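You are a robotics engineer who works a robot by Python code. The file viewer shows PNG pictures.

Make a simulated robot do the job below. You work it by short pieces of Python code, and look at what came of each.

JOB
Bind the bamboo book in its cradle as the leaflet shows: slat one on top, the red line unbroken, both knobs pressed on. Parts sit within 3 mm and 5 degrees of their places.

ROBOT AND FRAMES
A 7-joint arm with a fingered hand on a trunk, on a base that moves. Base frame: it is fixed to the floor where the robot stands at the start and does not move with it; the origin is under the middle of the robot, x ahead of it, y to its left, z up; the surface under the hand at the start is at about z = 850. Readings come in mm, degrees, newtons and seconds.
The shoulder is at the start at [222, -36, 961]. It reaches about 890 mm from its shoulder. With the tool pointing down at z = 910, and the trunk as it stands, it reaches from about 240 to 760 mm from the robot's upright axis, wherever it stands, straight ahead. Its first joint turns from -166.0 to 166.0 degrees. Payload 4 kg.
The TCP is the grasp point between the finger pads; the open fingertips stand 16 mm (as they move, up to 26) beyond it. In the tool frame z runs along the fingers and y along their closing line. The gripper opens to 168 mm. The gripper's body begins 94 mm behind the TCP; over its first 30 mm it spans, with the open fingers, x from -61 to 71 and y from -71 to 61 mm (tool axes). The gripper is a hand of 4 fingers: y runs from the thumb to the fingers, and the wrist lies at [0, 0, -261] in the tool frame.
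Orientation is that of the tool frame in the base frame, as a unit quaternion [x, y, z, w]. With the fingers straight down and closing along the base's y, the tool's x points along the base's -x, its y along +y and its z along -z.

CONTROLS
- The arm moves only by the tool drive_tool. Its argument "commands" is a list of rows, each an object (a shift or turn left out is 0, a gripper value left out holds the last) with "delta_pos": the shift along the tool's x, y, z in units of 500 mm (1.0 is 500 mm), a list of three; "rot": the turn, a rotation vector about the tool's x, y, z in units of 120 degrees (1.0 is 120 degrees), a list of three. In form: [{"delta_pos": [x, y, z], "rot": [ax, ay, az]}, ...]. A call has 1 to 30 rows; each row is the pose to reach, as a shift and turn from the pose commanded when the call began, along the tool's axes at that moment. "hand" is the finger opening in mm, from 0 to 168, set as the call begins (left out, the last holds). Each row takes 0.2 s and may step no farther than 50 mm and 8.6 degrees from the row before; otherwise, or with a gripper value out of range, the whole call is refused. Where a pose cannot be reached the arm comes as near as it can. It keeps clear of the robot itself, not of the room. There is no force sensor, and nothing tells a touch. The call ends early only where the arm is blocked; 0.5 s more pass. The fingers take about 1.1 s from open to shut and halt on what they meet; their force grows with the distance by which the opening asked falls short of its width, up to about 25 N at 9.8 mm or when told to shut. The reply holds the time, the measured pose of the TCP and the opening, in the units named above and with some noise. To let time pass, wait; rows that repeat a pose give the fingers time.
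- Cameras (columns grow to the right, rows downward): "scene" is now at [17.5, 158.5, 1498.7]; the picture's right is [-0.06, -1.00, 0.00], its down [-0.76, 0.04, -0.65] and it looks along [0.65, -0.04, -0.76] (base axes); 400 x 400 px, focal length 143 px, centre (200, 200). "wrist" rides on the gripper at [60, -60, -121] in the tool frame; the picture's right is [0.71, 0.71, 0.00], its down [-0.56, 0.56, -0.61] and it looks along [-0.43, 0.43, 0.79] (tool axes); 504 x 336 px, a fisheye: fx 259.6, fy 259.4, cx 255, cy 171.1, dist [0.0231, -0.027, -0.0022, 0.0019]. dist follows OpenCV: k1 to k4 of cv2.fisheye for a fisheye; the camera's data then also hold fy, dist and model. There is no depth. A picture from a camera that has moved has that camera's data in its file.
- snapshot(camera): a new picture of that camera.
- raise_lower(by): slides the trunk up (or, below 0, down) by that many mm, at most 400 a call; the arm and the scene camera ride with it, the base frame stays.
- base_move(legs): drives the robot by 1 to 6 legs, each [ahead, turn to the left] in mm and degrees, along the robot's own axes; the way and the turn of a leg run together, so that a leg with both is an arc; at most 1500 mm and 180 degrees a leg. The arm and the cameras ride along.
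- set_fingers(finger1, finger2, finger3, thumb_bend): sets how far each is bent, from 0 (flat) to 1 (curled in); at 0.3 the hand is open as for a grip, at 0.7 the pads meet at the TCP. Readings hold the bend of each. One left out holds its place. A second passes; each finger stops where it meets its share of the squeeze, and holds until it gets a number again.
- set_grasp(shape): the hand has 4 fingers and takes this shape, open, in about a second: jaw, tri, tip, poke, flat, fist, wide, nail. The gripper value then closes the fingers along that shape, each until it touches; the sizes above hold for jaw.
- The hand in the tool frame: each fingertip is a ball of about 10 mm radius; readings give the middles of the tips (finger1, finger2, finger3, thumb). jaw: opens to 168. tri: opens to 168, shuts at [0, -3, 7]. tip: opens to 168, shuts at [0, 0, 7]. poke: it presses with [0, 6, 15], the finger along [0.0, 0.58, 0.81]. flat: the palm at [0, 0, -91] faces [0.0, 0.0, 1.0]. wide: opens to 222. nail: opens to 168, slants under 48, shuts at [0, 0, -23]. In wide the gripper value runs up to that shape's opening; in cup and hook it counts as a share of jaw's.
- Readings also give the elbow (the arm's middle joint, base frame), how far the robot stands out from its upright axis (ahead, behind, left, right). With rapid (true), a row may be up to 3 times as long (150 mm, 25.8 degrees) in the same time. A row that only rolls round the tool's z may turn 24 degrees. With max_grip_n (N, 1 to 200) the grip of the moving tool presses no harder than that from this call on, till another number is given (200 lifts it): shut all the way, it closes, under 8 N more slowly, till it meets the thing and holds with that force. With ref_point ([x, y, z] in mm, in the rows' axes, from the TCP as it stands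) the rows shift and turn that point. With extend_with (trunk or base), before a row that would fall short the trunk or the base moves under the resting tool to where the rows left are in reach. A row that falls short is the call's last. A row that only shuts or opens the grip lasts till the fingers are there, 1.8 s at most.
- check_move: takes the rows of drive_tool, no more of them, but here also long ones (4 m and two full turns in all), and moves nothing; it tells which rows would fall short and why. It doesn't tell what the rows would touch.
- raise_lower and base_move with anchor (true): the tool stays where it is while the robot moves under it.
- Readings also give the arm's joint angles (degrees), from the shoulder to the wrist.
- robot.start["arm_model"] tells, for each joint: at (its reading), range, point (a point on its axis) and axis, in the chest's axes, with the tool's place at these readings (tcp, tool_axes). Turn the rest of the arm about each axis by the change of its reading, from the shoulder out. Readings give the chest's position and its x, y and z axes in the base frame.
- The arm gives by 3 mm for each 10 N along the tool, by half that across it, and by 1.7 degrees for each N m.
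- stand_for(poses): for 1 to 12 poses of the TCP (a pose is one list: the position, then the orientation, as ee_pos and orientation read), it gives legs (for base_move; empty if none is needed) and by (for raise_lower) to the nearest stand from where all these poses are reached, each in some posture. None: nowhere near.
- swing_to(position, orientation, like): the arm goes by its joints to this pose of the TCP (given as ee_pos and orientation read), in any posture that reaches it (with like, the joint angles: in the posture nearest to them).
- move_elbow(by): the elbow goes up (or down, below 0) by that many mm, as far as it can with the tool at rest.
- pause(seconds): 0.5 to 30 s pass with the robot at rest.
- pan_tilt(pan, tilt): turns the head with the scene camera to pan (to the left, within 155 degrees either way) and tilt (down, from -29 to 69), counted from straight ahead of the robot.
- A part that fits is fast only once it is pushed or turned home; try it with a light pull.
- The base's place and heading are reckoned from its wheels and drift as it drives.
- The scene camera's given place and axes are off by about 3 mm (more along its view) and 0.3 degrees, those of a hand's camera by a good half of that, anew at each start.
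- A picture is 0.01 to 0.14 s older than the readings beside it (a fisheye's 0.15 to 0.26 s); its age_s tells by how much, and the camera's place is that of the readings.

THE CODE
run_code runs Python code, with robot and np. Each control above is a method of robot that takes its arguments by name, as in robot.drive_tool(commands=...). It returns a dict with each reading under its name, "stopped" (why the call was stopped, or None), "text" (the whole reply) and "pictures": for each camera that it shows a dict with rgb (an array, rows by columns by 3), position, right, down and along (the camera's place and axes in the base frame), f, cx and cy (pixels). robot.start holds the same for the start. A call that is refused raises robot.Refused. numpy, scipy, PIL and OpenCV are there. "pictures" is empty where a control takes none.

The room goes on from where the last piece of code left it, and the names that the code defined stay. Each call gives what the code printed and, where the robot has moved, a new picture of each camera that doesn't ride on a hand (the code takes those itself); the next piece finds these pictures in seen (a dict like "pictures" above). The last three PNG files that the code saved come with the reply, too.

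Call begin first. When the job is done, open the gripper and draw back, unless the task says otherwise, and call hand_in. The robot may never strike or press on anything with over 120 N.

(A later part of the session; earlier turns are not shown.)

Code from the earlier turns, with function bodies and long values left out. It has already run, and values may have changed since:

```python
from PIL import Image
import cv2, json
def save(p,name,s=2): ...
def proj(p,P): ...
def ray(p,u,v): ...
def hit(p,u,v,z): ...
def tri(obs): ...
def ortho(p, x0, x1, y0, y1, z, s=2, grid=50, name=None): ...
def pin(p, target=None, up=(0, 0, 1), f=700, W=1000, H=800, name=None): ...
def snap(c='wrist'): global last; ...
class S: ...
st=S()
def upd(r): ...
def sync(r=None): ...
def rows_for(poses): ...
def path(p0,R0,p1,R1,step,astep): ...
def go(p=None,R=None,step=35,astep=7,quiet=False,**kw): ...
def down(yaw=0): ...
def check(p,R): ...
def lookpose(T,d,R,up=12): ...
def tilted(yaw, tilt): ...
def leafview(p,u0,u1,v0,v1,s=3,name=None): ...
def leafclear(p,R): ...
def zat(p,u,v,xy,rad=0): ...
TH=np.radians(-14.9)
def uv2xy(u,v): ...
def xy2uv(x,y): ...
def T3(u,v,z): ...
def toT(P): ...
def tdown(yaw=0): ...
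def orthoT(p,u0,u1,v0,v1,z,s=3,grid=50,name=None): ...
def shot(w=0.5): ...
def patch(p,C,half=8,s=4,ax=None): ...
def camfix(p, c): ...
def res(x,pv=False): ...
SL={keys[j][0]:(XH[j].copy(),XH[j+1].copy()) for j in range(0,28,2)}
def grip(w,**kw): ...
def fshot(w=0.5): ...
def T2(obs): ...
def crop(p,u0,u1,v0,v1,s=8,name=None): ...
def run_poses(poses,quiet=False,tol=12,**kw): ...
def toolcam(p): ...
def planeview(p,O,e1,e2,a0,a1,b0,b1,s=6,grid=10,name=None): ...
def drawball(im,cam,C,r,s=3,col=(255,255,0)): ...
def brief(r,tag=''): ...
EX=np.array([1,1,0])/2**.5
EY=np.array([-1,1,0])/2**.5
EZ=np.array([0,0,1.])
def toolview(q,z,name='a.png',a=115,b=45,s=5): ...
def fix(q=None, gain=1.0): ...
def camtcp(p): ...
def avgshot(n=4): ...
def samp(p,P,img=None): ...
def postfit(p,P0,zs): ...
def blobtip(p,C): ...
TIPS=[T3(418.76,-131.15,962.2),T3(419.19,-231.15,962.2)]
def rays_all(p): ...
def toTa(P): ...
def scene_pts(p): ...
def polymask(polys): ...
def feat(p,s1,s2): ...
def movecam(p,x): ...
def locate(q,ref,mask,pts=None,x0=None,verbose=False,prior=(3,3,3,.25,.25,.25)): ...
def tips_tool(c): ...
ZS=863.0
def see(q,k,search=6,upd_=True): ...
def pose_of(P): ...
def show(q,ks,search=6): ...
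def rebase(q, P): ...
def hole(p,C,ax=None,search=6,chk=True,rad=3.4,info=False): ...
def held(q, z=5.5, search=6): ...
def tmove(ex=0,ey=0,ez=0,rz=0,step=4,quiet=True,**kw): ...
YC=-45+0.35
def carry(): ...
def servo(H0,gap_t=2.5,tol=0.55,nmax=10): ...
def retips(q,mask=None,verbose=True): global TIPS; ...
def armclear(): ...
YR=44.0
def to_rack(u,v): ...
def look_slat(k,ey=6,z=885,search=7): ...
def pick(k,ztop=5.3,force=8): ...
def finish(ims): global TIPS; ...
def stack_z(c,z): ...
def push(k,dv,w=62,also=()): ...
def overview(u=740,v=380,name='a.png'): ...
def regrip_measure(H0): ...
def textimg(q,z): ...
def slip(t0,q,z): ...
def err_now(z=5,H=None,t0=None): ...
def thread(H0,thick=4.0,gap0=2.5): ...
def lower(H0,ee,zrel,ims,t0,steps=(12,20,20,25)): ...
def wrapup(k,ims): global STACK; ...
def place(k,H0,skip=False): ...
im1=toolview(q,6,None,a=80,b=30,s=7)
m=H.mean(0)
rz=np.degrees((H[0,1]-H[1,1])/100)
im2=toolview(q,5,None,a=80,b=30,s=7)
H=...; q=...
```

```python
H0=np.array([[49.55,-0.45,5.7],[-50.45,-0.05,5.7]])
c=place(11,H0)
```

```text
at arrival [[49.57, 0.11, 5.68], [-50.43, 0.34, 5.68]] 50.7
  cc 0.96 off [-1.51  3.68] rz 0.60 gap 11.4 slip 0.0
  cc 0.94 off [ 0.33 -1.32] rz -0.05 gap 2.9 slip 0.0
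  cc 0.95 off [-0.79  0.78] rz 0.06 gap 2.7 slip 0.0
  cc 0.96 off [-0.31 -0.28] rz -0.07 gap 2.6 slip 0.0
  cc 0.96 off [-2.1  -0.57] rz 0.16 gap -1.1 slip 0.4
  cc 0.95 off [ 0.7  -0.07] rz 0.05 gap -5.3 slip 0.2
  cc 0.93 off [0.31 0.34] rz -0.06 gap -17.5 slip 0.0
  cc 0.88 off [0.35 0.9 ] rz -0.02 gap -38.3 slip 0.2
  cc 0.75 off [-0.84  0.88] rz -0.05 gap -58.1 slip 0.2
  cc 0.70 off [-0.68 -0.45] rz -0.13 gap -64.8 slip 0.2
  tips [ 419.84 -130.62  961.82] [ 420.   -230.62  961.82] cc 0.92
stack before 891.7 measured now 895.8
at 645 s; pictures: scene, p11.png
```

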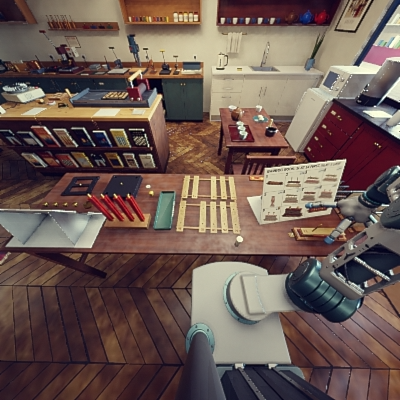

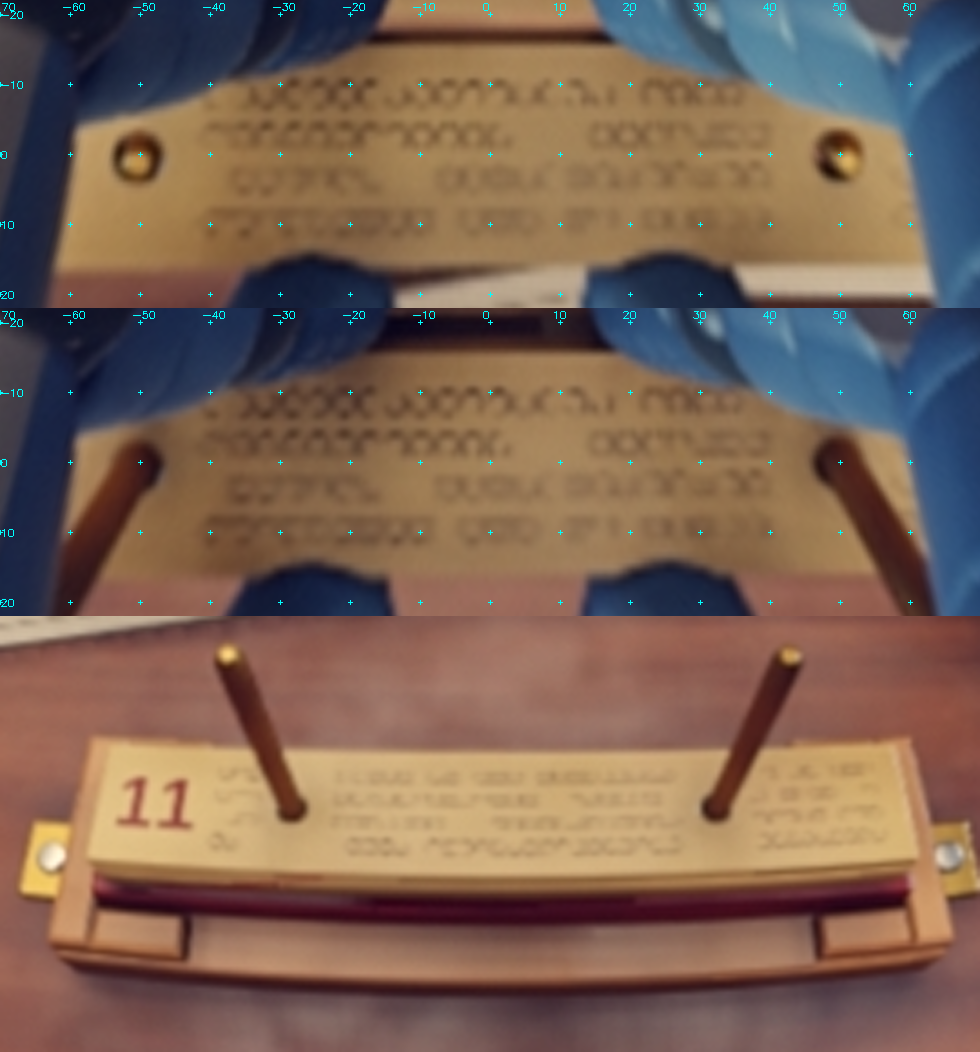

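```python
def to_rack(u,v):
    go(T3(420,-181,1005),step=20,quiet=True); r=robot.set_grasp(shape='jaw'); upd(r); grip(62,max_grip_n=4)
    go(T3(420,290,1005),step=45,quiet=True); go(T3(470,max(330,min(v,420)),1000),tdown(YR),step=40,astep=8,quiet=True)
    go(T3(u,max(v,300),940),step=40,quiet=True); q=fshot(); fix(q)
def cycle(k):
    c,y=pose_of(SL[k]); to_rack(c[0],c[1]); H0,q=pick(k,ztop=4.7,force=4); return place(k,H0)
c=cycle(10); c=cycle(9)
```

```text
before descent [ 0.5  0.2 18.9] rz -0.1
  down [[50.1, 0.6, 5.1], [-49.9, 0.5, 5.1]]
  closed 44.8 [[51.5, 6.5, 6.1], [-48.4, 2.4, 6.1]]
  lifted [[50.28, 3.62, 1.85], [-49.06, -7.84, 1.85]] arm clear 281
Traceback (most recent call last):
  File "code71", line 8, in <module>
    c=cycle(10); c=cycle(9)
  File "code71", line 7, in cycle
    c,y=pose_of(SL[k]); to_rack(c[0],c[1]); H0,q=pick(k,ztop=4.7,force=4); return place(k,H0)
                                                 ~~~~^^^^^^^^^^^^^^^^^^^^
  File "code58", line 17, in pick
    if H is None or np.abs(H-H1).max()>1.2: toolview(q,4.5); raise RuntimeError('slat shifted')
                                                             ^^^^^^^^^^^^^^^^^^^^^^^^^^^^^^^^^^
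RuntimeError: slat shifted
at 665 s; pictures: scene, a.png
```

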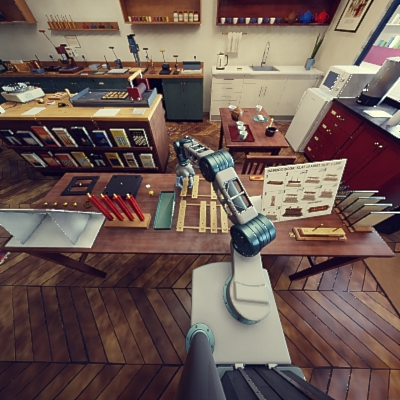

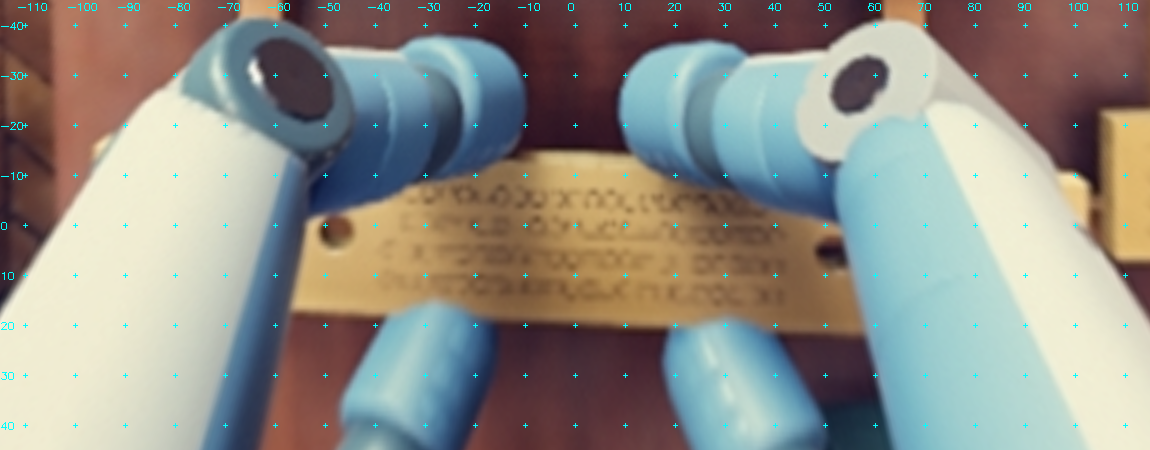

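```python
print(st.r['fingertips'],toT(st.mp))
t=toT(st.p); go(T3(t[0],t[1],t[2]+6),step=4); go(T3(t[0]-2,395-3,t[2]+6),tdown(44+2.0),step=15); q=fshot(); im1=toolview(q,5,None); print(st.r['fingertips'])
go(T3(t[0]-2,395-3,t[2]-14.5),step=4); q=fshot(); im2=toolview(q,5,None)
Image.fromarray(np.vstack([im1,im2])).save('a.png')
```

```text
[[27.2, 0.6, 6.1], [0.1, 39.8, 5.7], [-36.7, -0.4, 7.2], [0.1, -28.4, 6.6]] [744.82491579 515.76081163 883.        ]
 t 665.6 uvz [744.1 516.4 890.3] err [ 1.6 -0.6  1. ] rot err [0. 0. 0.] w 43.6 chest z 1083.8 stop None
 t 667.9 uvz [741.4 391.8 889.9] err [ 0.9 -0.2  0.6] rot err [ 0.2  0.3 -0.1] w 43.6 chest z 1083.8 stop None
[[27.4, 0.1, 6.5], [0.1, 39.8, 5.7], [-36.7, -0.4, 7.2], [0.1, -28.4, 6.6]]
 t 670.1 uvz [741.9 390.9 869.5] err [ 1.4 -1.1  0.7] rot err [-0.   0.5 -0.1] w 43.7 chest z 1083.8 stop None
at 671 s; pictures: scene, a.png
```

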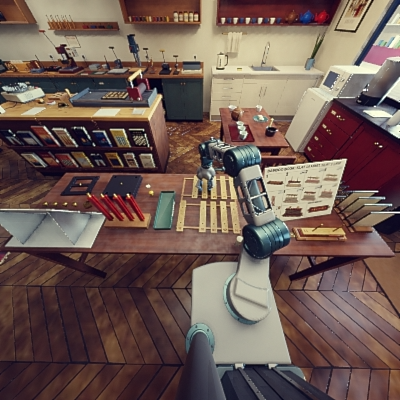

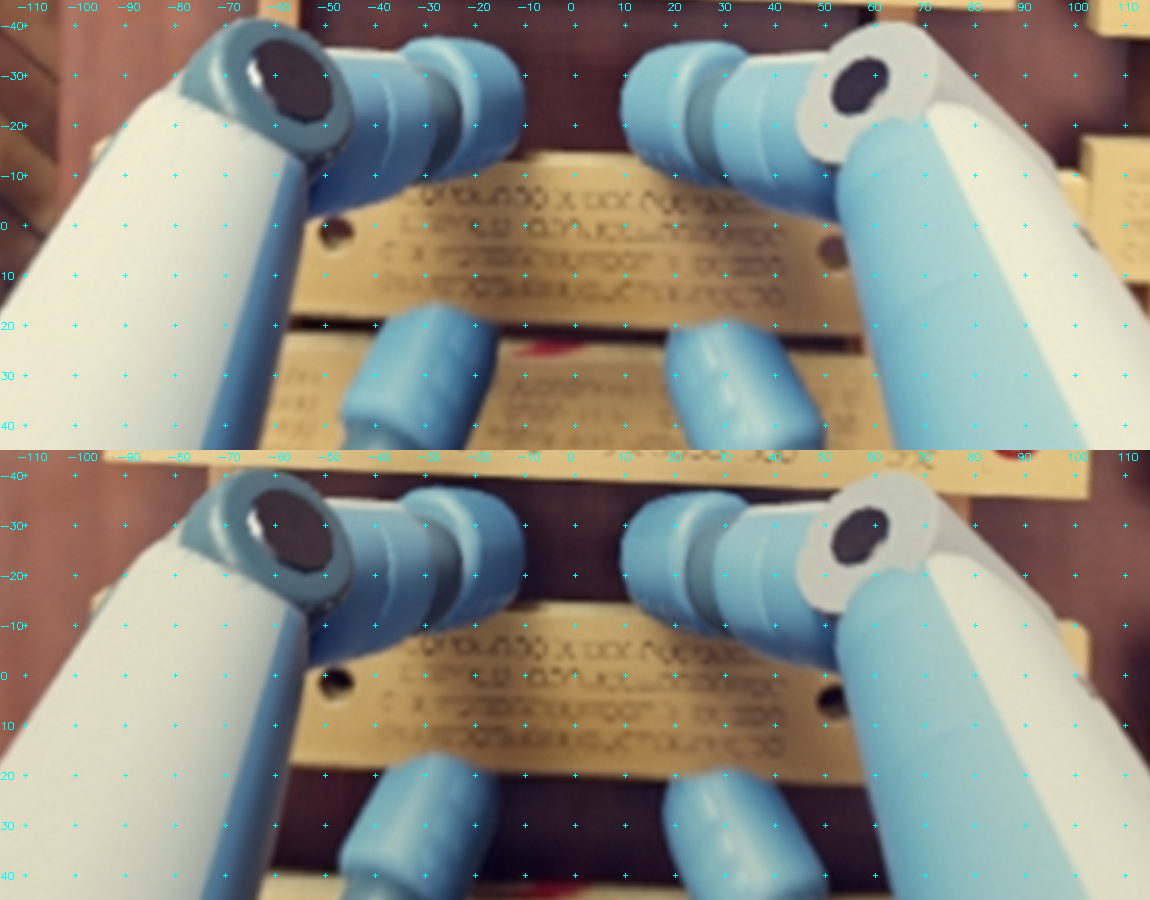

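```python
r=grip(60); q=fshot(); H=held(q,6,search=8); print(np.round(H,1))
go(st.p+T3(0,2,18),step=4,quiet=True); grip(62)
SL[10]=tuple(np.array([*(camtcp(q)+q['R'].apply(EX*h[0]+EY*h[1]+EZ*h[2]))[:2],ZS]) for h in H); print(pose_of(SL[10]))
H0,q=pick(10,ztop=4.7,force=4); c=place(10,H0)
```

```text
[[ 50.    3.1   6.7]
 [-50.    1.3   6.7]]
(array([740.18525048, 392.64631671, 863.        ]), np.float64(-0.19283085317687607))
  before descent [-0.9  0.2 18.1] rz -0.3
  down [[49.2, -0.0, 5.4], [-50.8, 0.4, 5.4]]
  closed 47.9 [[49.6, 0.5, 5.0], [-50.4, 0.6, 5.0]]
  lifted [[49.53, 0.43, 5.05], [-50.46, 0.58, 5.05]] arm clear 218
  at arrival [[49.75, 0.55, 4.75], [-50.25, 0.96, 4.75]] 47.8
  cc 0.94 off [-0.86  1.55] rz 0.42 gap 11.0 slip 0.0
  cc 0.95 off [-0.18 -0.8 ] rz -0.20 gap 1.9 slip 0.0
  cc 0.94 off [ 0.02 -0.72] rz 0.26 gap 1.5 slip 0.0
  cc 0.97 off [0.12 0.94] rz -0.09 gap 2.0 slip 0.0
  cc 0.96 off [ 0.45 -0.22] rz -0.21 gap 1.9 slip 0.0
  cc 0.96 off [-0.39 -0.23] rz -0.12 gap -2.1 slip 0.2
  cc 0.96 off [ 0.02 -0.21] rz -0.10 gap -4.3 slip 0.2
  cc 0.93 off [0.47 0.51] rz -0.24 gap -17.0 slip 0.0
  cc 0.90 off [-0.9 -0.2] rz -0.19 gap -36.7 slip 0.0
  cc 0.74 off [0.31 1.05] rz -0.26 gap -57.3 slip 0.2
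  cc 0.70 off [0.06 0.66] rz -0.22 gap -60.3 slip 0.0
  tips [ 419.78 -130.11  962.13] [ 419.99 -230.11  962.13] cc 0.89
stack before 895.8 measured now 905.2
at 715 s; pictures: scene, p10.png
```

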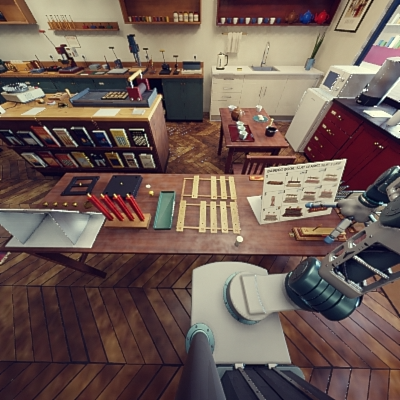

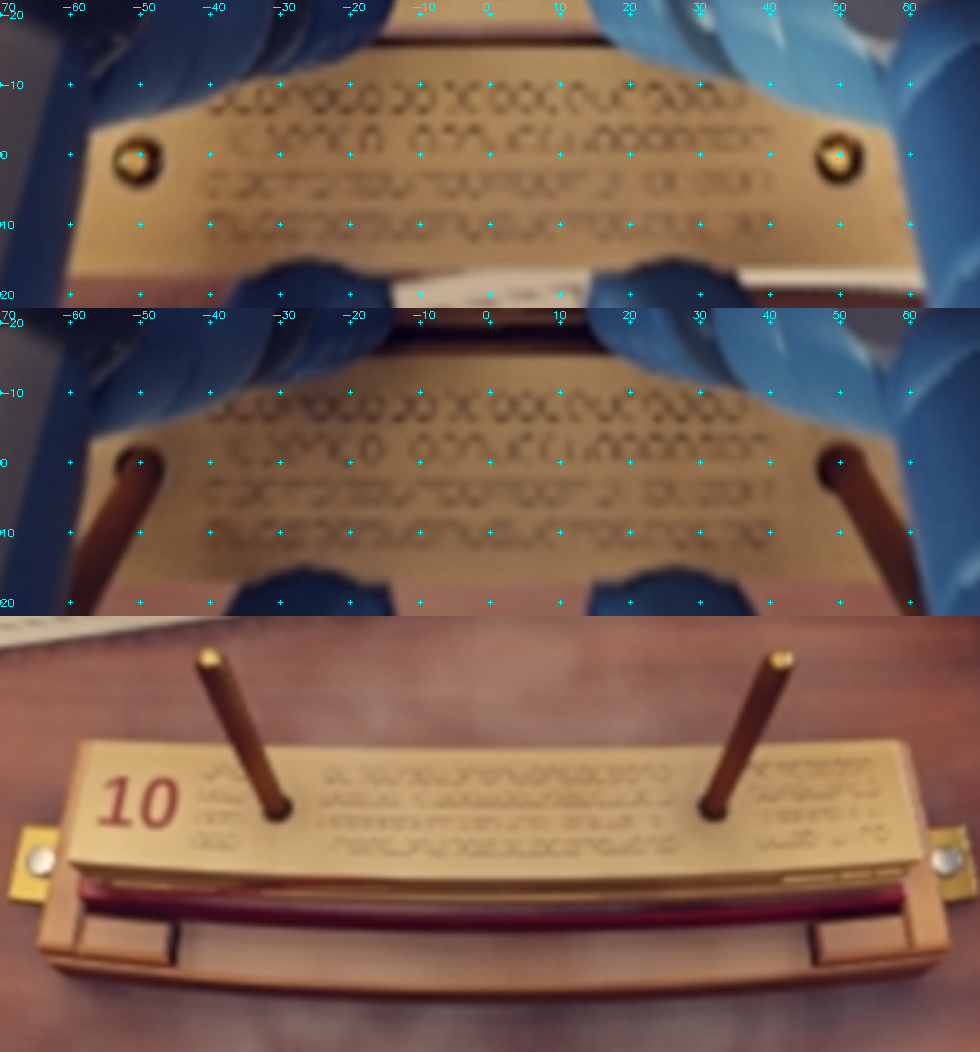

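```python
def sideview(name='b.png',tilt=28):
    # look at the stack's front face from low down
    R=tilted(np.degrees(TH)+YC,tilt); go(T3(350,-181,990),tdown(YC),step=20,quiet=True); go(T3(335,-181,950),R,step=15,quiet=True)
    q=avgshot(3); c=q
    im=planeview(c,T3(403.3,-181,0),T3(0,-1,0),[0,0,-1],-115,115,-985,-860,s=5,grid=10,name=name)
    return q
R=tilted(np.degrees(TH)+YC,28); check(T3(335,-181,950),R)
tips=np.array([[121,0,-11],[0,121,-11],[-121,0,-11],[0,-121,-11],[60,-60,-121]]); print(np.round([toT(T3(335,-181,950)+R.apply(t)) for t in tips]))
orthoT(c,385,455,-300,-62,900,s=4.5,grid=20,name='a.png');
```

```text
every row is in reach
fingertips at the last pose, as now bent (base frame): [[220.0, -158.0, 919.0], [368.0, -195.0, 999.0], [325.0, -362.0, 999.0], [176.0, -324.0, 919.0]]
[[ 254.  -96.  920.]
 [ 405.  -95. 1000.]
 [ 406. -266. 1000.]
 [ 255. -267.  920.]
 [ 203. -182. 1017.]]
at 715 s; pictures: scene, a.png
```

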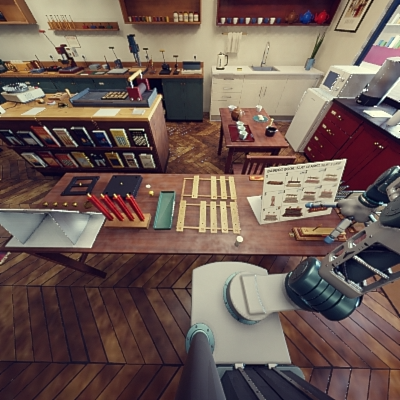

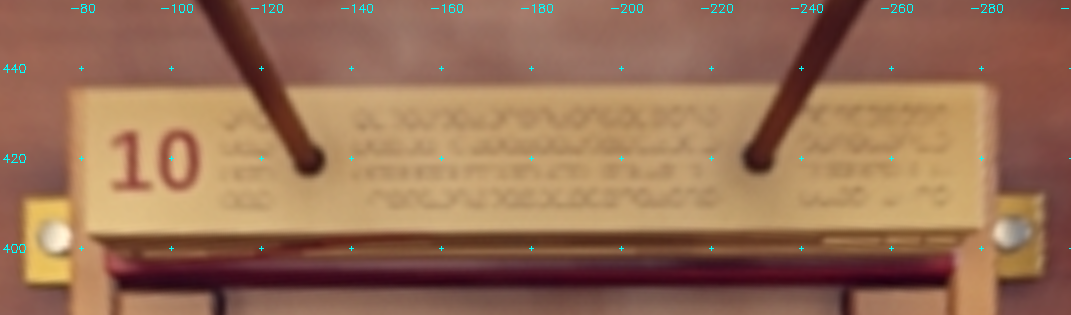

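```python
STACK=900.0
c=cycle(9); c=cycle(8)
```

```text
before descent [-0.3  0.2 19.8] rz -0.4
  down [[50.8, -0.7, 5.4], [-49.2, -0.1, 5.4]]
  closed 51.1 [[50.6, -0.5, 4.6], [-49.4, -0.4, 4.6]]
  lifted [[50.59, -0.59, 4.65], [-49.41, -0.39, 4.65]] arm clear 182
  at arrival [[50.72, 0.53, 4.79], [-49.27, 0.19, 4.79]] 49.3
  cc 0.94 off [-0.5   1.76] rz 0.19 gap 13.6 slip 0.0
  cc 0.94 off [ 1.51 -0.13] rz 0.15 gap 3.4 slip 0.0
  cc 0.95 off [0.65 0.04] rz -0.40 gap 2.1 slip 0.0
  cc 0.93 off [0.92 0.12] rz 0.10 gap 1.9 slip 0.0
  cc 0.94 off [-0.12 -0.07] rz 0.09 gap 1.9 slip 0.0
  cc 0.95 off [-0.4  -0.01] rz 0.10 gap -1.8 slip 0.2
  cc 0.96 off [ 0.03 -0.59] rz -0.16 gap -6.2 slip 0.0
  cc 0.95 off [-0.65 -1.06] rz -0.01 gap -18.2 slip 0.2
  cc 0.91 off [-0.21  0.77] rz 0.11 gap -37.8 slip 0.0
  cc 0.75 off [0.3  0.58] rz 0.02 gap -56.8 slip 0.2
  tips [ 419.64 -130.06  962.16] [ 419.97 -230.06  962.16] cc 0.92
stack before 900.0 measured now 905.1
  before descent [ 0.1 -0.3 18.2] rz -0.1
  down [[50.2, -0.8, 5.3], [-49.8, -0.6, 5.3]]
  closed 50.1 [[50.8, 0.5, 4.7], [-49.2, 0.1, 4.7]]
  lifted [[50.77, 0.52, 4.76], [-49.23, 0.04, 4.76]] arm clear 290
  at arrival [[50.76, 0.85, 4.82], [-49.24, 0.5, 4.82]] 49.4
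  cc 0.93 off [-0.88  0.67] rz 0.01 gap 12.2 slip 0.0
  cc 0.96 off [2.21 0.11] rz 0.11 gap 1.9 slip 0.0
  cc 0.96 off [0.99 0.17] rz 0.07 gap 2.2 slip 0.0
  cc 0.94 off [ 0.37 -0.82] rz 0.04 gap 3.3 slip 0.0
  cc 0.96 off [-0.92  0.06] rz 0.15 gap 3.0 slip 0.0
  cc 0.96 off [0.1 0.1] rz 0.02 gap 3.7 slip 0.0
  cc 0.95 off [-0.18  0.53] rz 0.04 gap -2.4 slip 0.2
  cc 0.95 off [-0.63 -0.46] rz 0.15 gap -5.8 slip 0.2
  cc 0.94 off [ 0.95 -1.11] rz -0.00 gap -19.2 slip 0.2
  cc 0.89 off [-0.41 -0.  ] rz -0.07 gap -38.6 slip 0.2
  cc 0.81 off [-1.3   0.56] rz 0.02 gap -51.5 slip 0.4
  tips [ 419.62 -129.9   961.82] [ 419.91 -229.9   961.82] cc 0.91
stack before 904.6 measured now 907.5
at 815 s; pictures: scene, p9.png, p8.png
```

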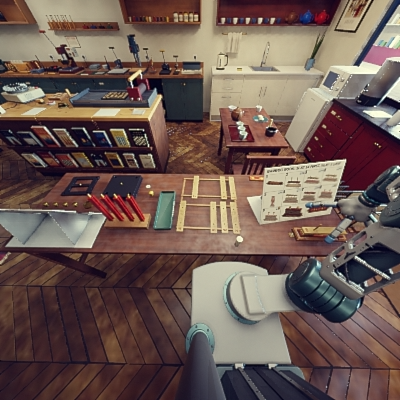

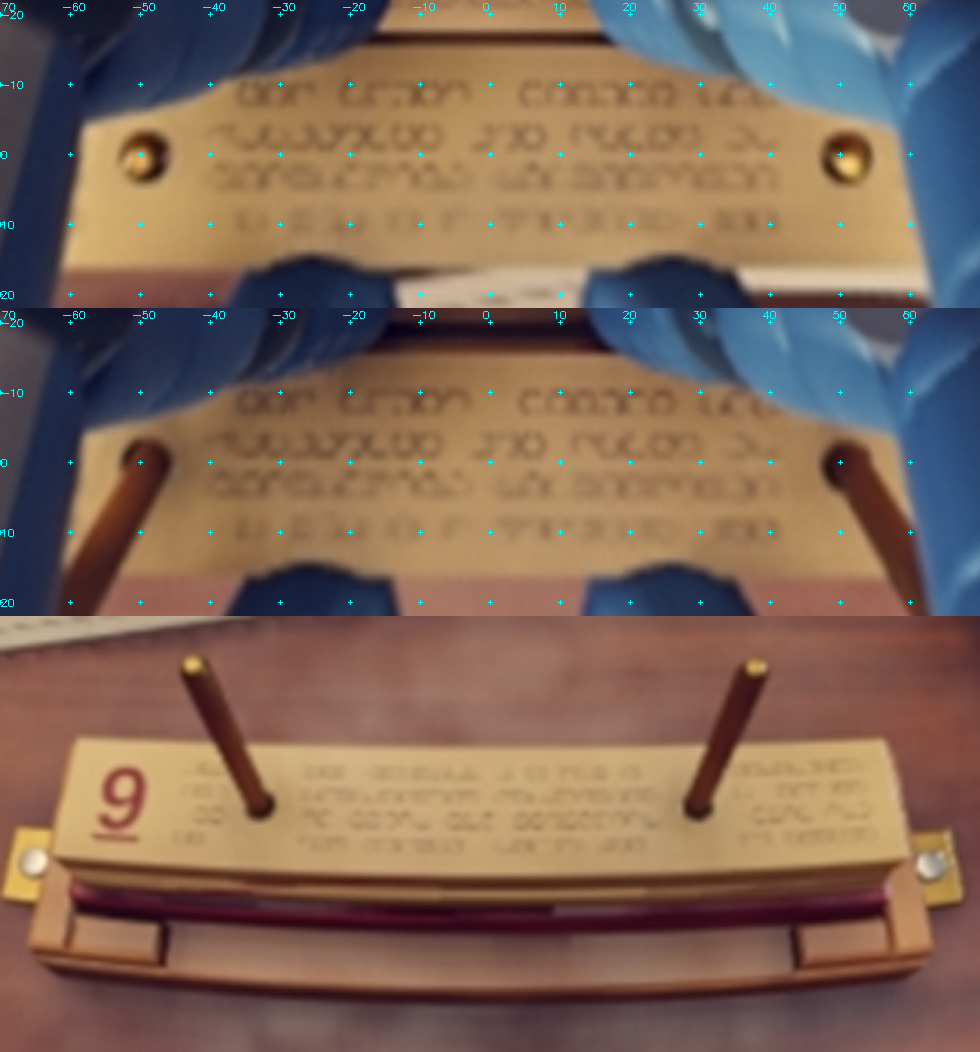

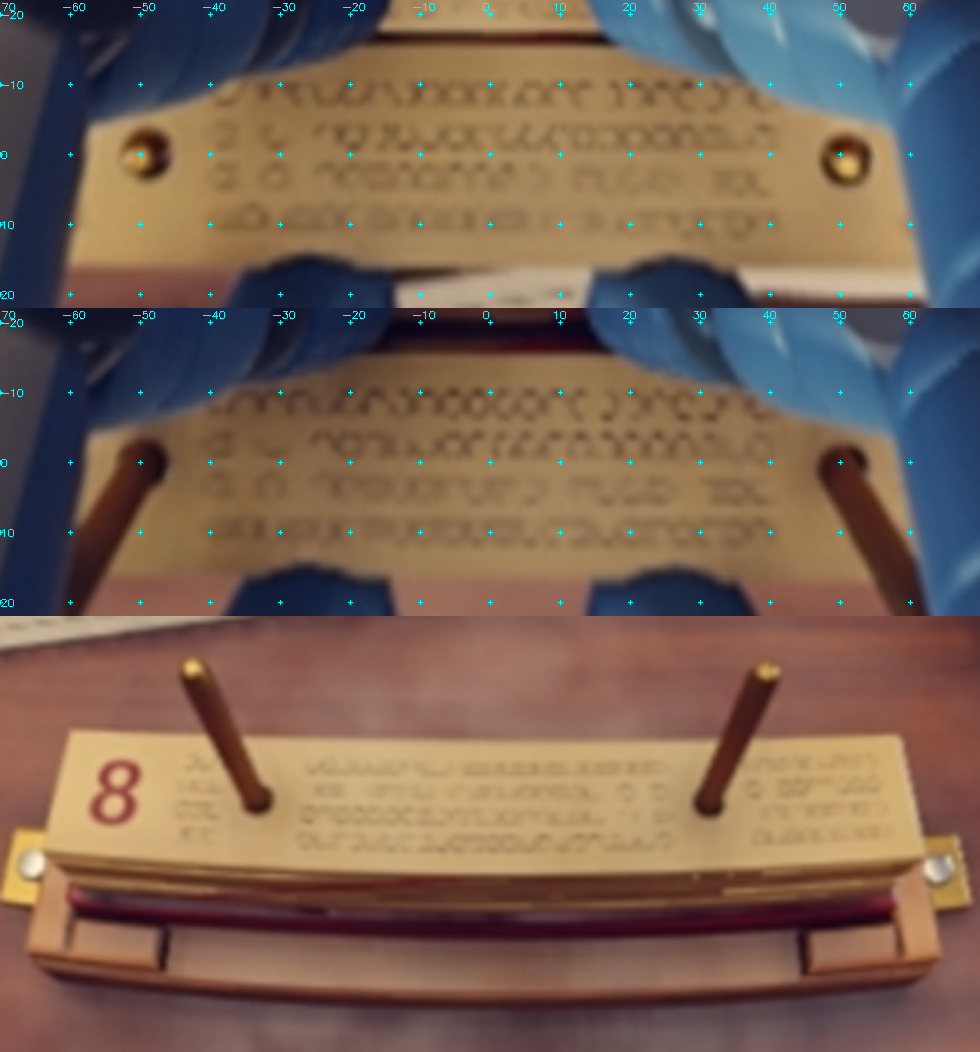

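```python
STACK=907.9
c=cycle(7); c=cycle(6)
```

```text
before descent [ 0.9  0.7 18.5] rz -0.2
  down [[50.1, -0.0, 5.1], [-49.9, 0.3, 5.1]]
  closed 43.8 [[50.8, -0.8, 4.9], [-49.2, 1.0, 4.9]]
  lifted [[50.65, -0.95, 5.05], [-49.33, 0.97, 5.05]] arm clear 251
  at arrival [[50.99, -0.32, 4.71], [-49.0, 0.9, 4.71]] 47.5
  cc 0.95 off [0.29 1.41] rz 1.04 gap 12.5 slip 0.0
  cc 0.96 off [0.62 1.33] rz 0.07 gap 2.9 slip 0.0
  cc 0.95 off [0.97 0.2 ] rz -0.01 gap 2.7 slip 0.0
  cc 0.95 off [-0.09  0.35] rz 0.06 gap 2.6 slip 0.0
  cc 0.96 off [-0.38 -0.47] rz -0.10 gap -3.1 slip 0.0
  cc 0.96 off [-0.17 -0.33] rz -0.05 gap -5.6 slip 0.0
  cc 0.93 off [-0.3   0.48] rz 0.03 gap -17.6 slip 0.2
  cc 0.87 off [-0.32  0.27] rz -0.08 gap -37.3 slip 0.2
  cc 0.83 off [-0.41  0.82] rz -0.08 gap -49.2 slip 0.0
  tips [ 419.4  -130.29  962.19] [ 419.6  -230.29  962.19] cc 0.91
stack before 907.9 measured now 911.7
  before descent [-0.2  0.  19.5] rz -0.4
  down [[49.8, -1.8, 5.4], [-50.2, -1.2, 5.4]]
  closed 49.0 [[50.1, -0.6, 4.9], [-49.9, 0.7, 4.9]]
  lifted [[50.13, -0.57, 4.95], [-49.86, 0.66, 4.95]] arm clear 195
  at arrival [[50.28, 0.14, 4.94], [-49.72, 0.83, 4.94]] 49.1
  cc 0.93 off [0.02 0.69] rz 0.47 gap 12.8 slip 0.0
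  cc 0.95 off [-0.68 -0.81] rz 0.14 gap 3.0 slip 0.0
  cc 0.94 off [0.65 0.26] rz 0.19 gap 3.9 slip 0.0
  cc 0.95 off [-0.34 -0.87] rz 0.09 gap 2.8 slip 0.0
  cc 0.95 off [-0.17  0.31] rz 0.13 gap 2.7 slip 0.0
  cc 0.95 off [0.05 0.25] rz 0.22 gap -1.8 slip 0.0
  cc 0.94 off [-0.45 -0.65] rz 0.06 gap -6.0 slip 0.0
  cc 0.94 off [ 0.33 -0.97] rz 0.09 gap -18.2 slip 0.0
  cc 0.87 off [-1.23  0.83] rz 0.16 gap -38.5 slip 0.0
  cc 0.86 off [ 0.19 -0.37] rz 0.08 gap -44.8 slip 0.0
  tips [ 419.56 -129.77  962.13] [ 419.79 -229.77  962.13] cc 0.87
stack before 911.9 measured now 915.9
at 912 s; pictures: scene, p7.png, p6.png
```

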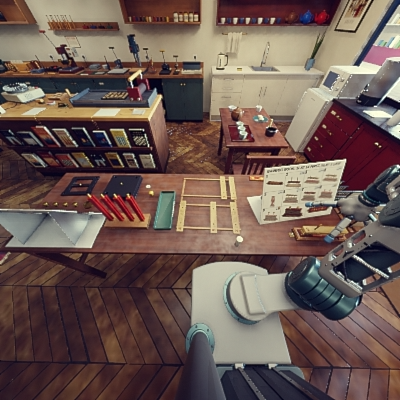

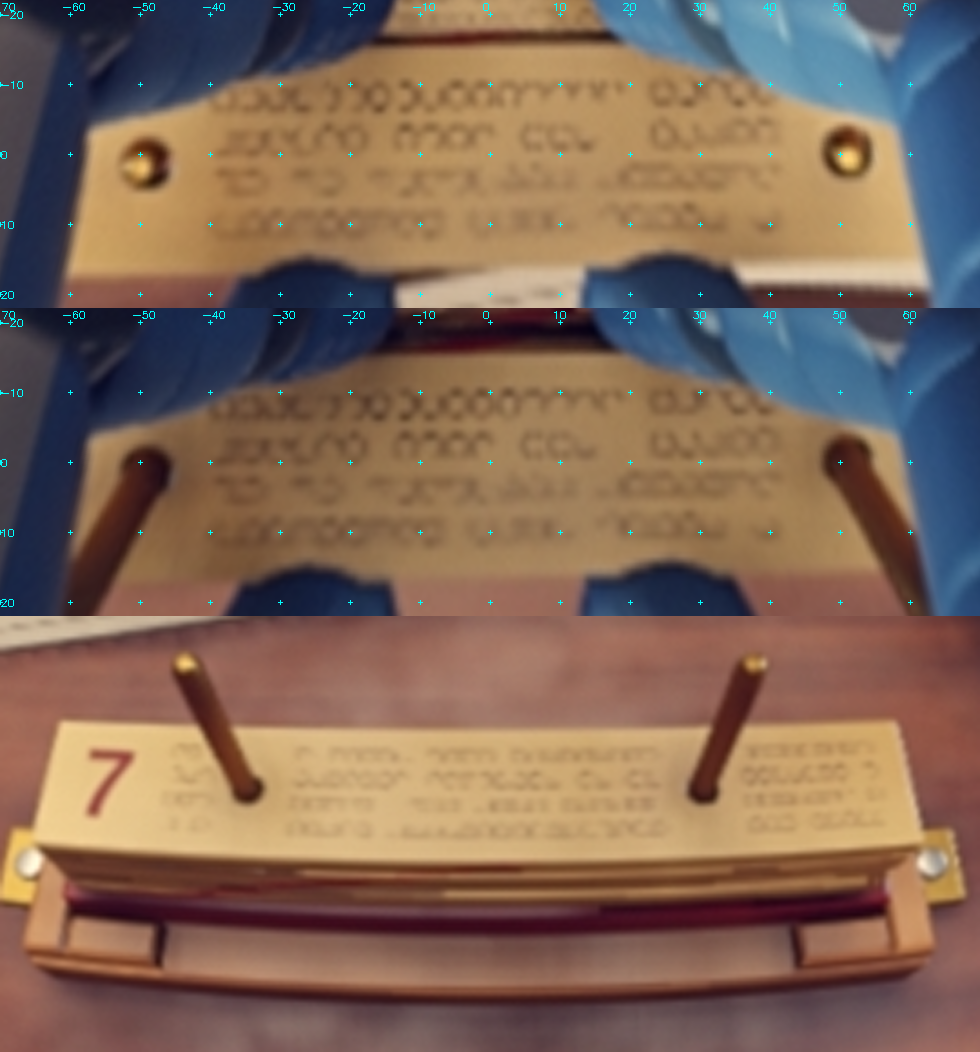

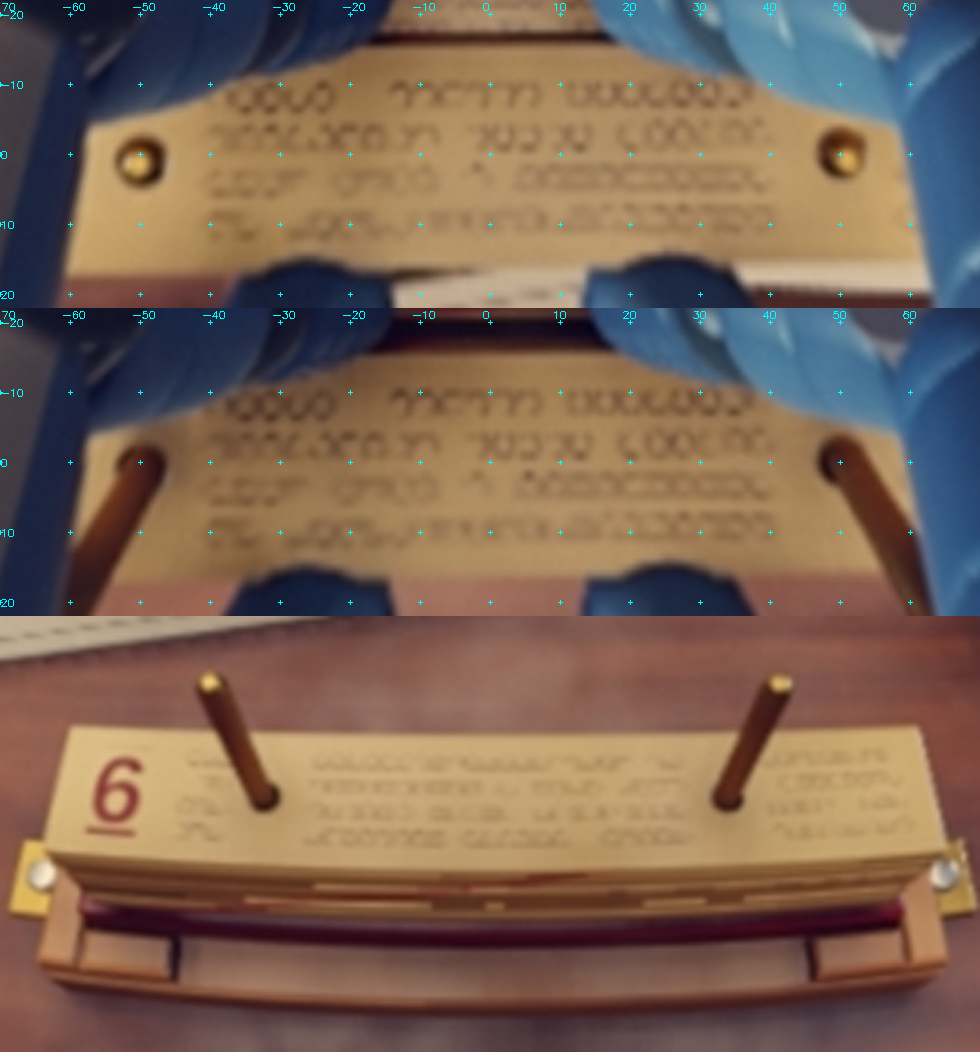

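```python
def cycle(k,dv=0):
    c,y=pose_of(SL[k]); to_rack(c[0],c[1])
    if dv: push(k,dv)
    H0,q=pick(k,ztop=4.7,force=4); return place(k,H0)
c=cycle(5); c=cycle(4,-45)
```

```text
before descent [ 0.2  1.1 18.4] rz -0.2
  again [ 0.2  0.2 18.6]
  down [[51.2, 0.4, 4.9], [-48.8, 0.6, 4.9]]
  closed 48.0 [[51.4, -0.2, 5.0], [-48.6, 1.0, 5.0]]
  lifted [[51.37, -0.1, 4.54], [-48.62, 0.96, 4.54]] arm clear 244
  at arrival [[51.4, 0.37, 4.5], [-48.6, 0.88, 4.5]] 49.3
  cc 0.95 off [-2.97  0.88] rz 0.90 gap 10.7 slip 0.0
  cc 0.95 off [-1.08 -0.42] rz 0.24 gap 3.5 slip 0.0
  cc 0.96 off [-0.79 -0.13] rz 0.19 gap 1.9 slip 0.0
  cc 0.95 off [ 0.44 -0.13] rz -0.39 gap 2.7 slip 0.0
  cc 0.96 off [-0.23 -0.1 ] rz -0.27 gap -2.0 slip 0.0
  cc 0.95 off [-0.35  0.09] rz -0.23 gap -6.1 slip 0.0
  cc 0.93 off [ 0.2  -0.05] rz -0.32 gap -17.9 slip 0.2
  cc 0.84 off [0.46 0.11] rz -0.28 gap -38.4 slip 0.2
  cc 0.84 off [-0.06  0.07] rz -0.36 gap -40.6 slip 0.0
  tips [ 419.35 -129.96  962.1 ] [ 419.36 -229.96  962.1 ] cc 0.93
stack before 915.9 measured now 919.5
slat 4 [520.6 523.9 863.1] -> [521.3 480.8 862.8] yaw -1.7 chest 1085.0 arm clear 330
  before descent [-0.  -0.2 20.3] rz -0.4
  down [[50.6, -0.4, 4.9], [-49.4, 0.0, 4.9]]
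  closed 48.0 [[49.9, -0.6, 5.0], [-50.1, 0.4, 5.0]]
  lifted [[49.91, -0.45, 4.86], [-50.09, 0.09, 4.86]] arm clear 332
  at arrival [[49.86, -0.36, 4.83], [-50.13, 0.83, 4.83]] 48.5
  cc 0.93 off [1.33 2.62] rz 0.87 gap 9.7 slip 0.0
  cc 0.94 off [-0.88 -0.82] rz 0.25 gap 1.3 slip 0.0
  cc 0.94 off [-0.82 -0.81] rz 0.26 gap 2.9 slip 0.0
  cc 0.94 off [-0.81  0.7 ] rz -0.18 gap 2.6 slip 0.0
  cc 0.95 off [0.87 0.69] rz -0.21 gap 2.2 slip 0.0
  cc 0.95 off [-0.03 -0.33] rz 0.23 gap 3.1 slip 0.0
  cc 0.96 off [ 0.93 -0.47] rz 0.26 gap -1.9 slip 0.2
  cc 0.95 off [-0.44  0.04] rz 0.21 gap -6.2 slip 0.0
  cc 0.93 off [-0.49  0.73] rz 0.32 gap -18.3 slip 0.0
  cc 0.89 off [ 1.13 -0.72] rz 0.35 gap -35.4 slip 0.2
  cc 0.87 off [0.6  0.57] rz 0.21 gap -37.8 slip 0.0
  tips [ 420.03 -130.57  961.5 ] [ 420.1  -230.57  961.5 ] cc 0.91
stack before 919.7 measured now 923.4
at 1014 s; pictures: scene, p5.png, p4.png
```

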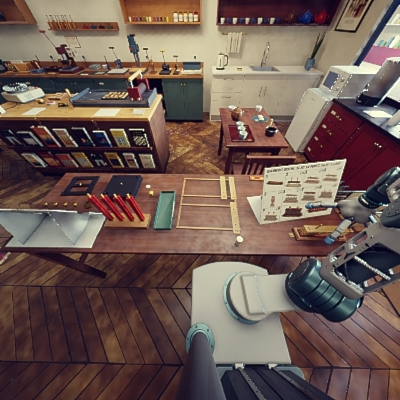

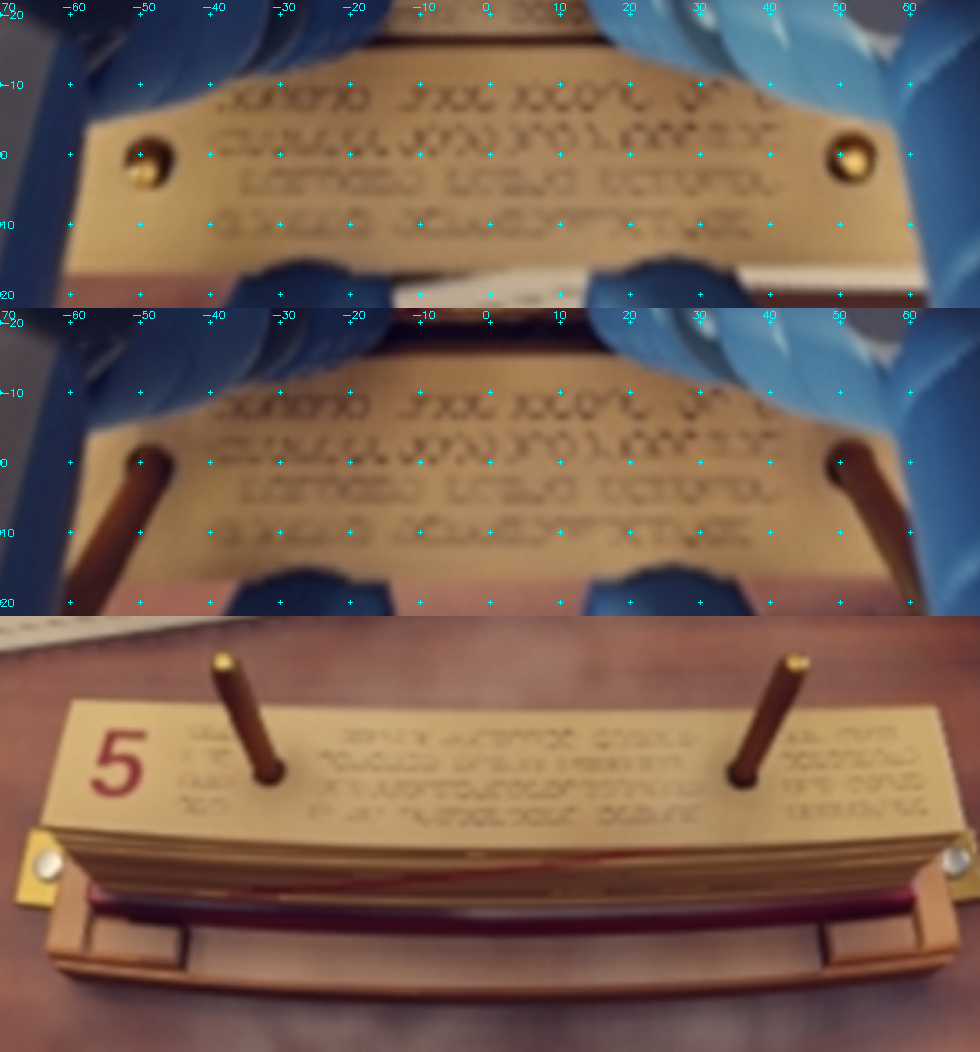

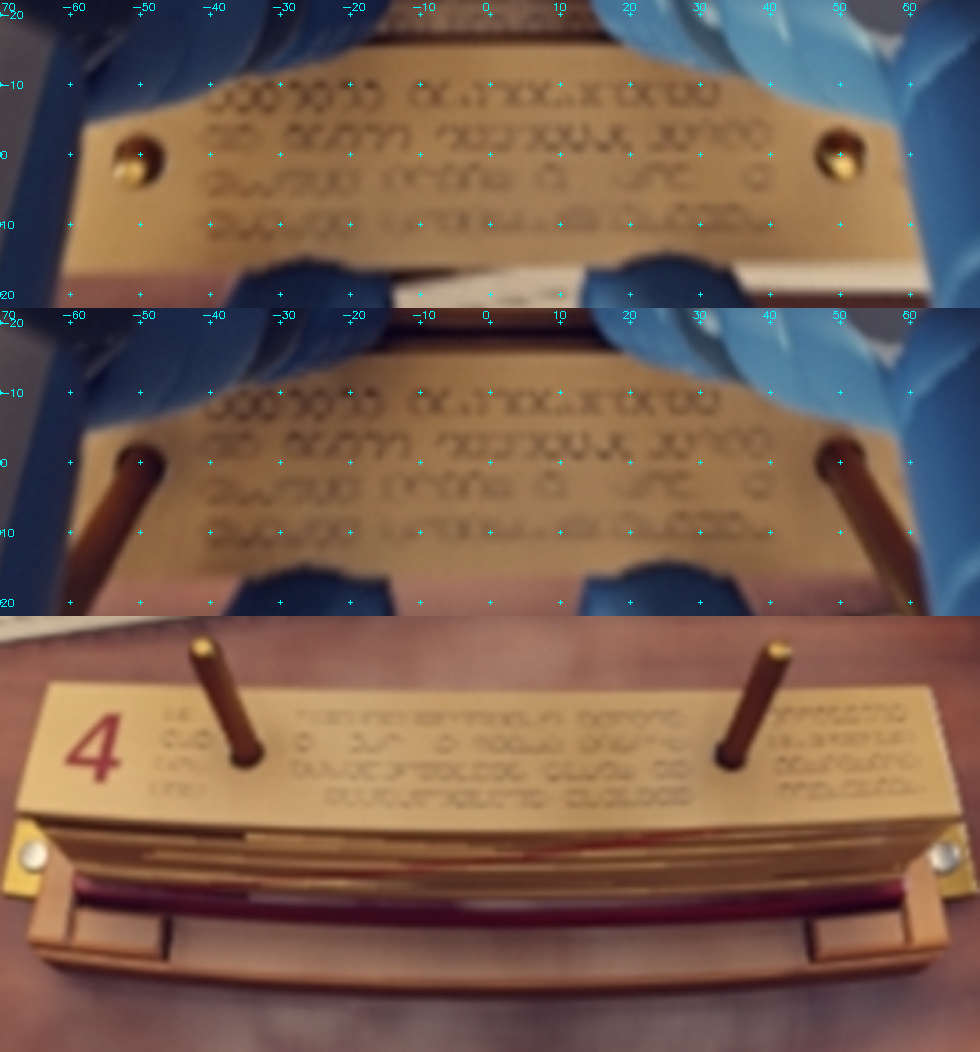

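```python
print([np.round(toT(T),2) for T in TIPS])
def finish(ims):
    r=grip(68); t=toT(st.p); go(T3(t[0],t[1],990),step=20,quiet=True); r=robot.set_grasp(shape='wide'); upd(r); go(T3(419,-181.5,980),tdown(YC),step=5,quiet=True)
    q=avgshot(2); c,t=retips(q)
    im=cv2.resize(q['rgb'][45:165,120:390][::-1,::-1],(980,436),interpolation=cv2.INTER_CUBIC); ims.append(im); return c
c=cycle(3,25); c=cycle(2,60)
```

```text
[array([ 419.82, -130.36,  961.7 ]), array([ 419.9 , -230.36,  961.7 ])]
slat 3 [739.1 273.8 863.3] -> [738.6 298.8 863.9] yaw -0.7 chest 1086.3 arm clear 151
  before descent [-0.6  0.4 19.4] rz -0.4
  down [[50.5, -1.4, 5.1], [-49.5, -1.0, 5.1]]
  closed 46.9 [[51.0, 0.3, 5.3], [-49.0, 0.7, 5.3]]
  lifted [[51.13, 0.01, 4.73], [-48.87, 0.77, 4.73]] arm clear 159
  at arrival [[51.11, 0.51, 4.57], [-48.89, 0.99, 4.57]] 48.4
  cc 0.95 off [-1.95  2.83] rz 0.89 gap 11.2 slip 0.0
  cc 0.95 off [-0.39  0.  ] rz -0.07 gap 2.4 slip 0.0
  cc 0.95 off [-0.26  0.15] rz -0.03 gap -3.1 slip 0.0
  cc 0.95 off [-0.24 -0.05] rz -0.12 gap -6.4 slip 0.0
  cc 0.94 off [ 0.13 -0.01] rz 0.09 gap -18.1 slip 0.0
  cc 0.89 off [ 0.66 -0.25] rz -0.00 gap -32.4 slip 0.0
  tips [ 419.9  -130.56  961.76] [ 420.05 -230.56  961.76] cc 0.90
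stack before 923.6 measured now 927.3
slat 2 [515.6 230.5 863.8] -> [515.  289.6 862.7] yaw -1.5 chest 1085.3 arm clear 192
  before descent [-1.1  0.5 17.1] rz -0.2
  down [[50.2, -0.7, 5.0], [-49.8, -0.4, 5.0]]
  closed 50.0 [[49.5, 0.2, 4.8], [-50.5, -0.3, 4.8]]
  lifted [[49.55, 0.31, 4.84], [-50.44, -0.62, 4.84]] arm clear 197
  at arrival [[49.52, 0.41, 4.51], [-50.48, 0.26, 4.51]] 50.0
  cc 0.94 off [2.22 2.81] rz 0.36 gap 12.7 slip 0.0
  cc 0.96 off [1.33 0.45] rz 0.26 gap 2.1 slip 0.0
  cc 0.95 off [ 0.54 -0.27] rz -0.26 gap 1.7 slip 0.0
  cc 0.96 off [0.78 0.44] rz -0.25 gap -2.2 slip 0.0
  cc 0.96 off [-0.31 -0.24] rz -0.27 gap -5.0 slip 0.2
  cc 0.93 off [-0.24 -0.22] rz -0.32 gap -17.5 slip 0.0
  cc 0.92 off [-0.32  0.48] rz -0.29 gap -29.2 slip 0.2
  tips [ 418.97 -130.57  962.28] [ 419.65 -230.57  962.28] cc 0.91
stack before 927.5 measured now 931.3
at 1123 s; pictures: scene, p3.png, p2.png
```

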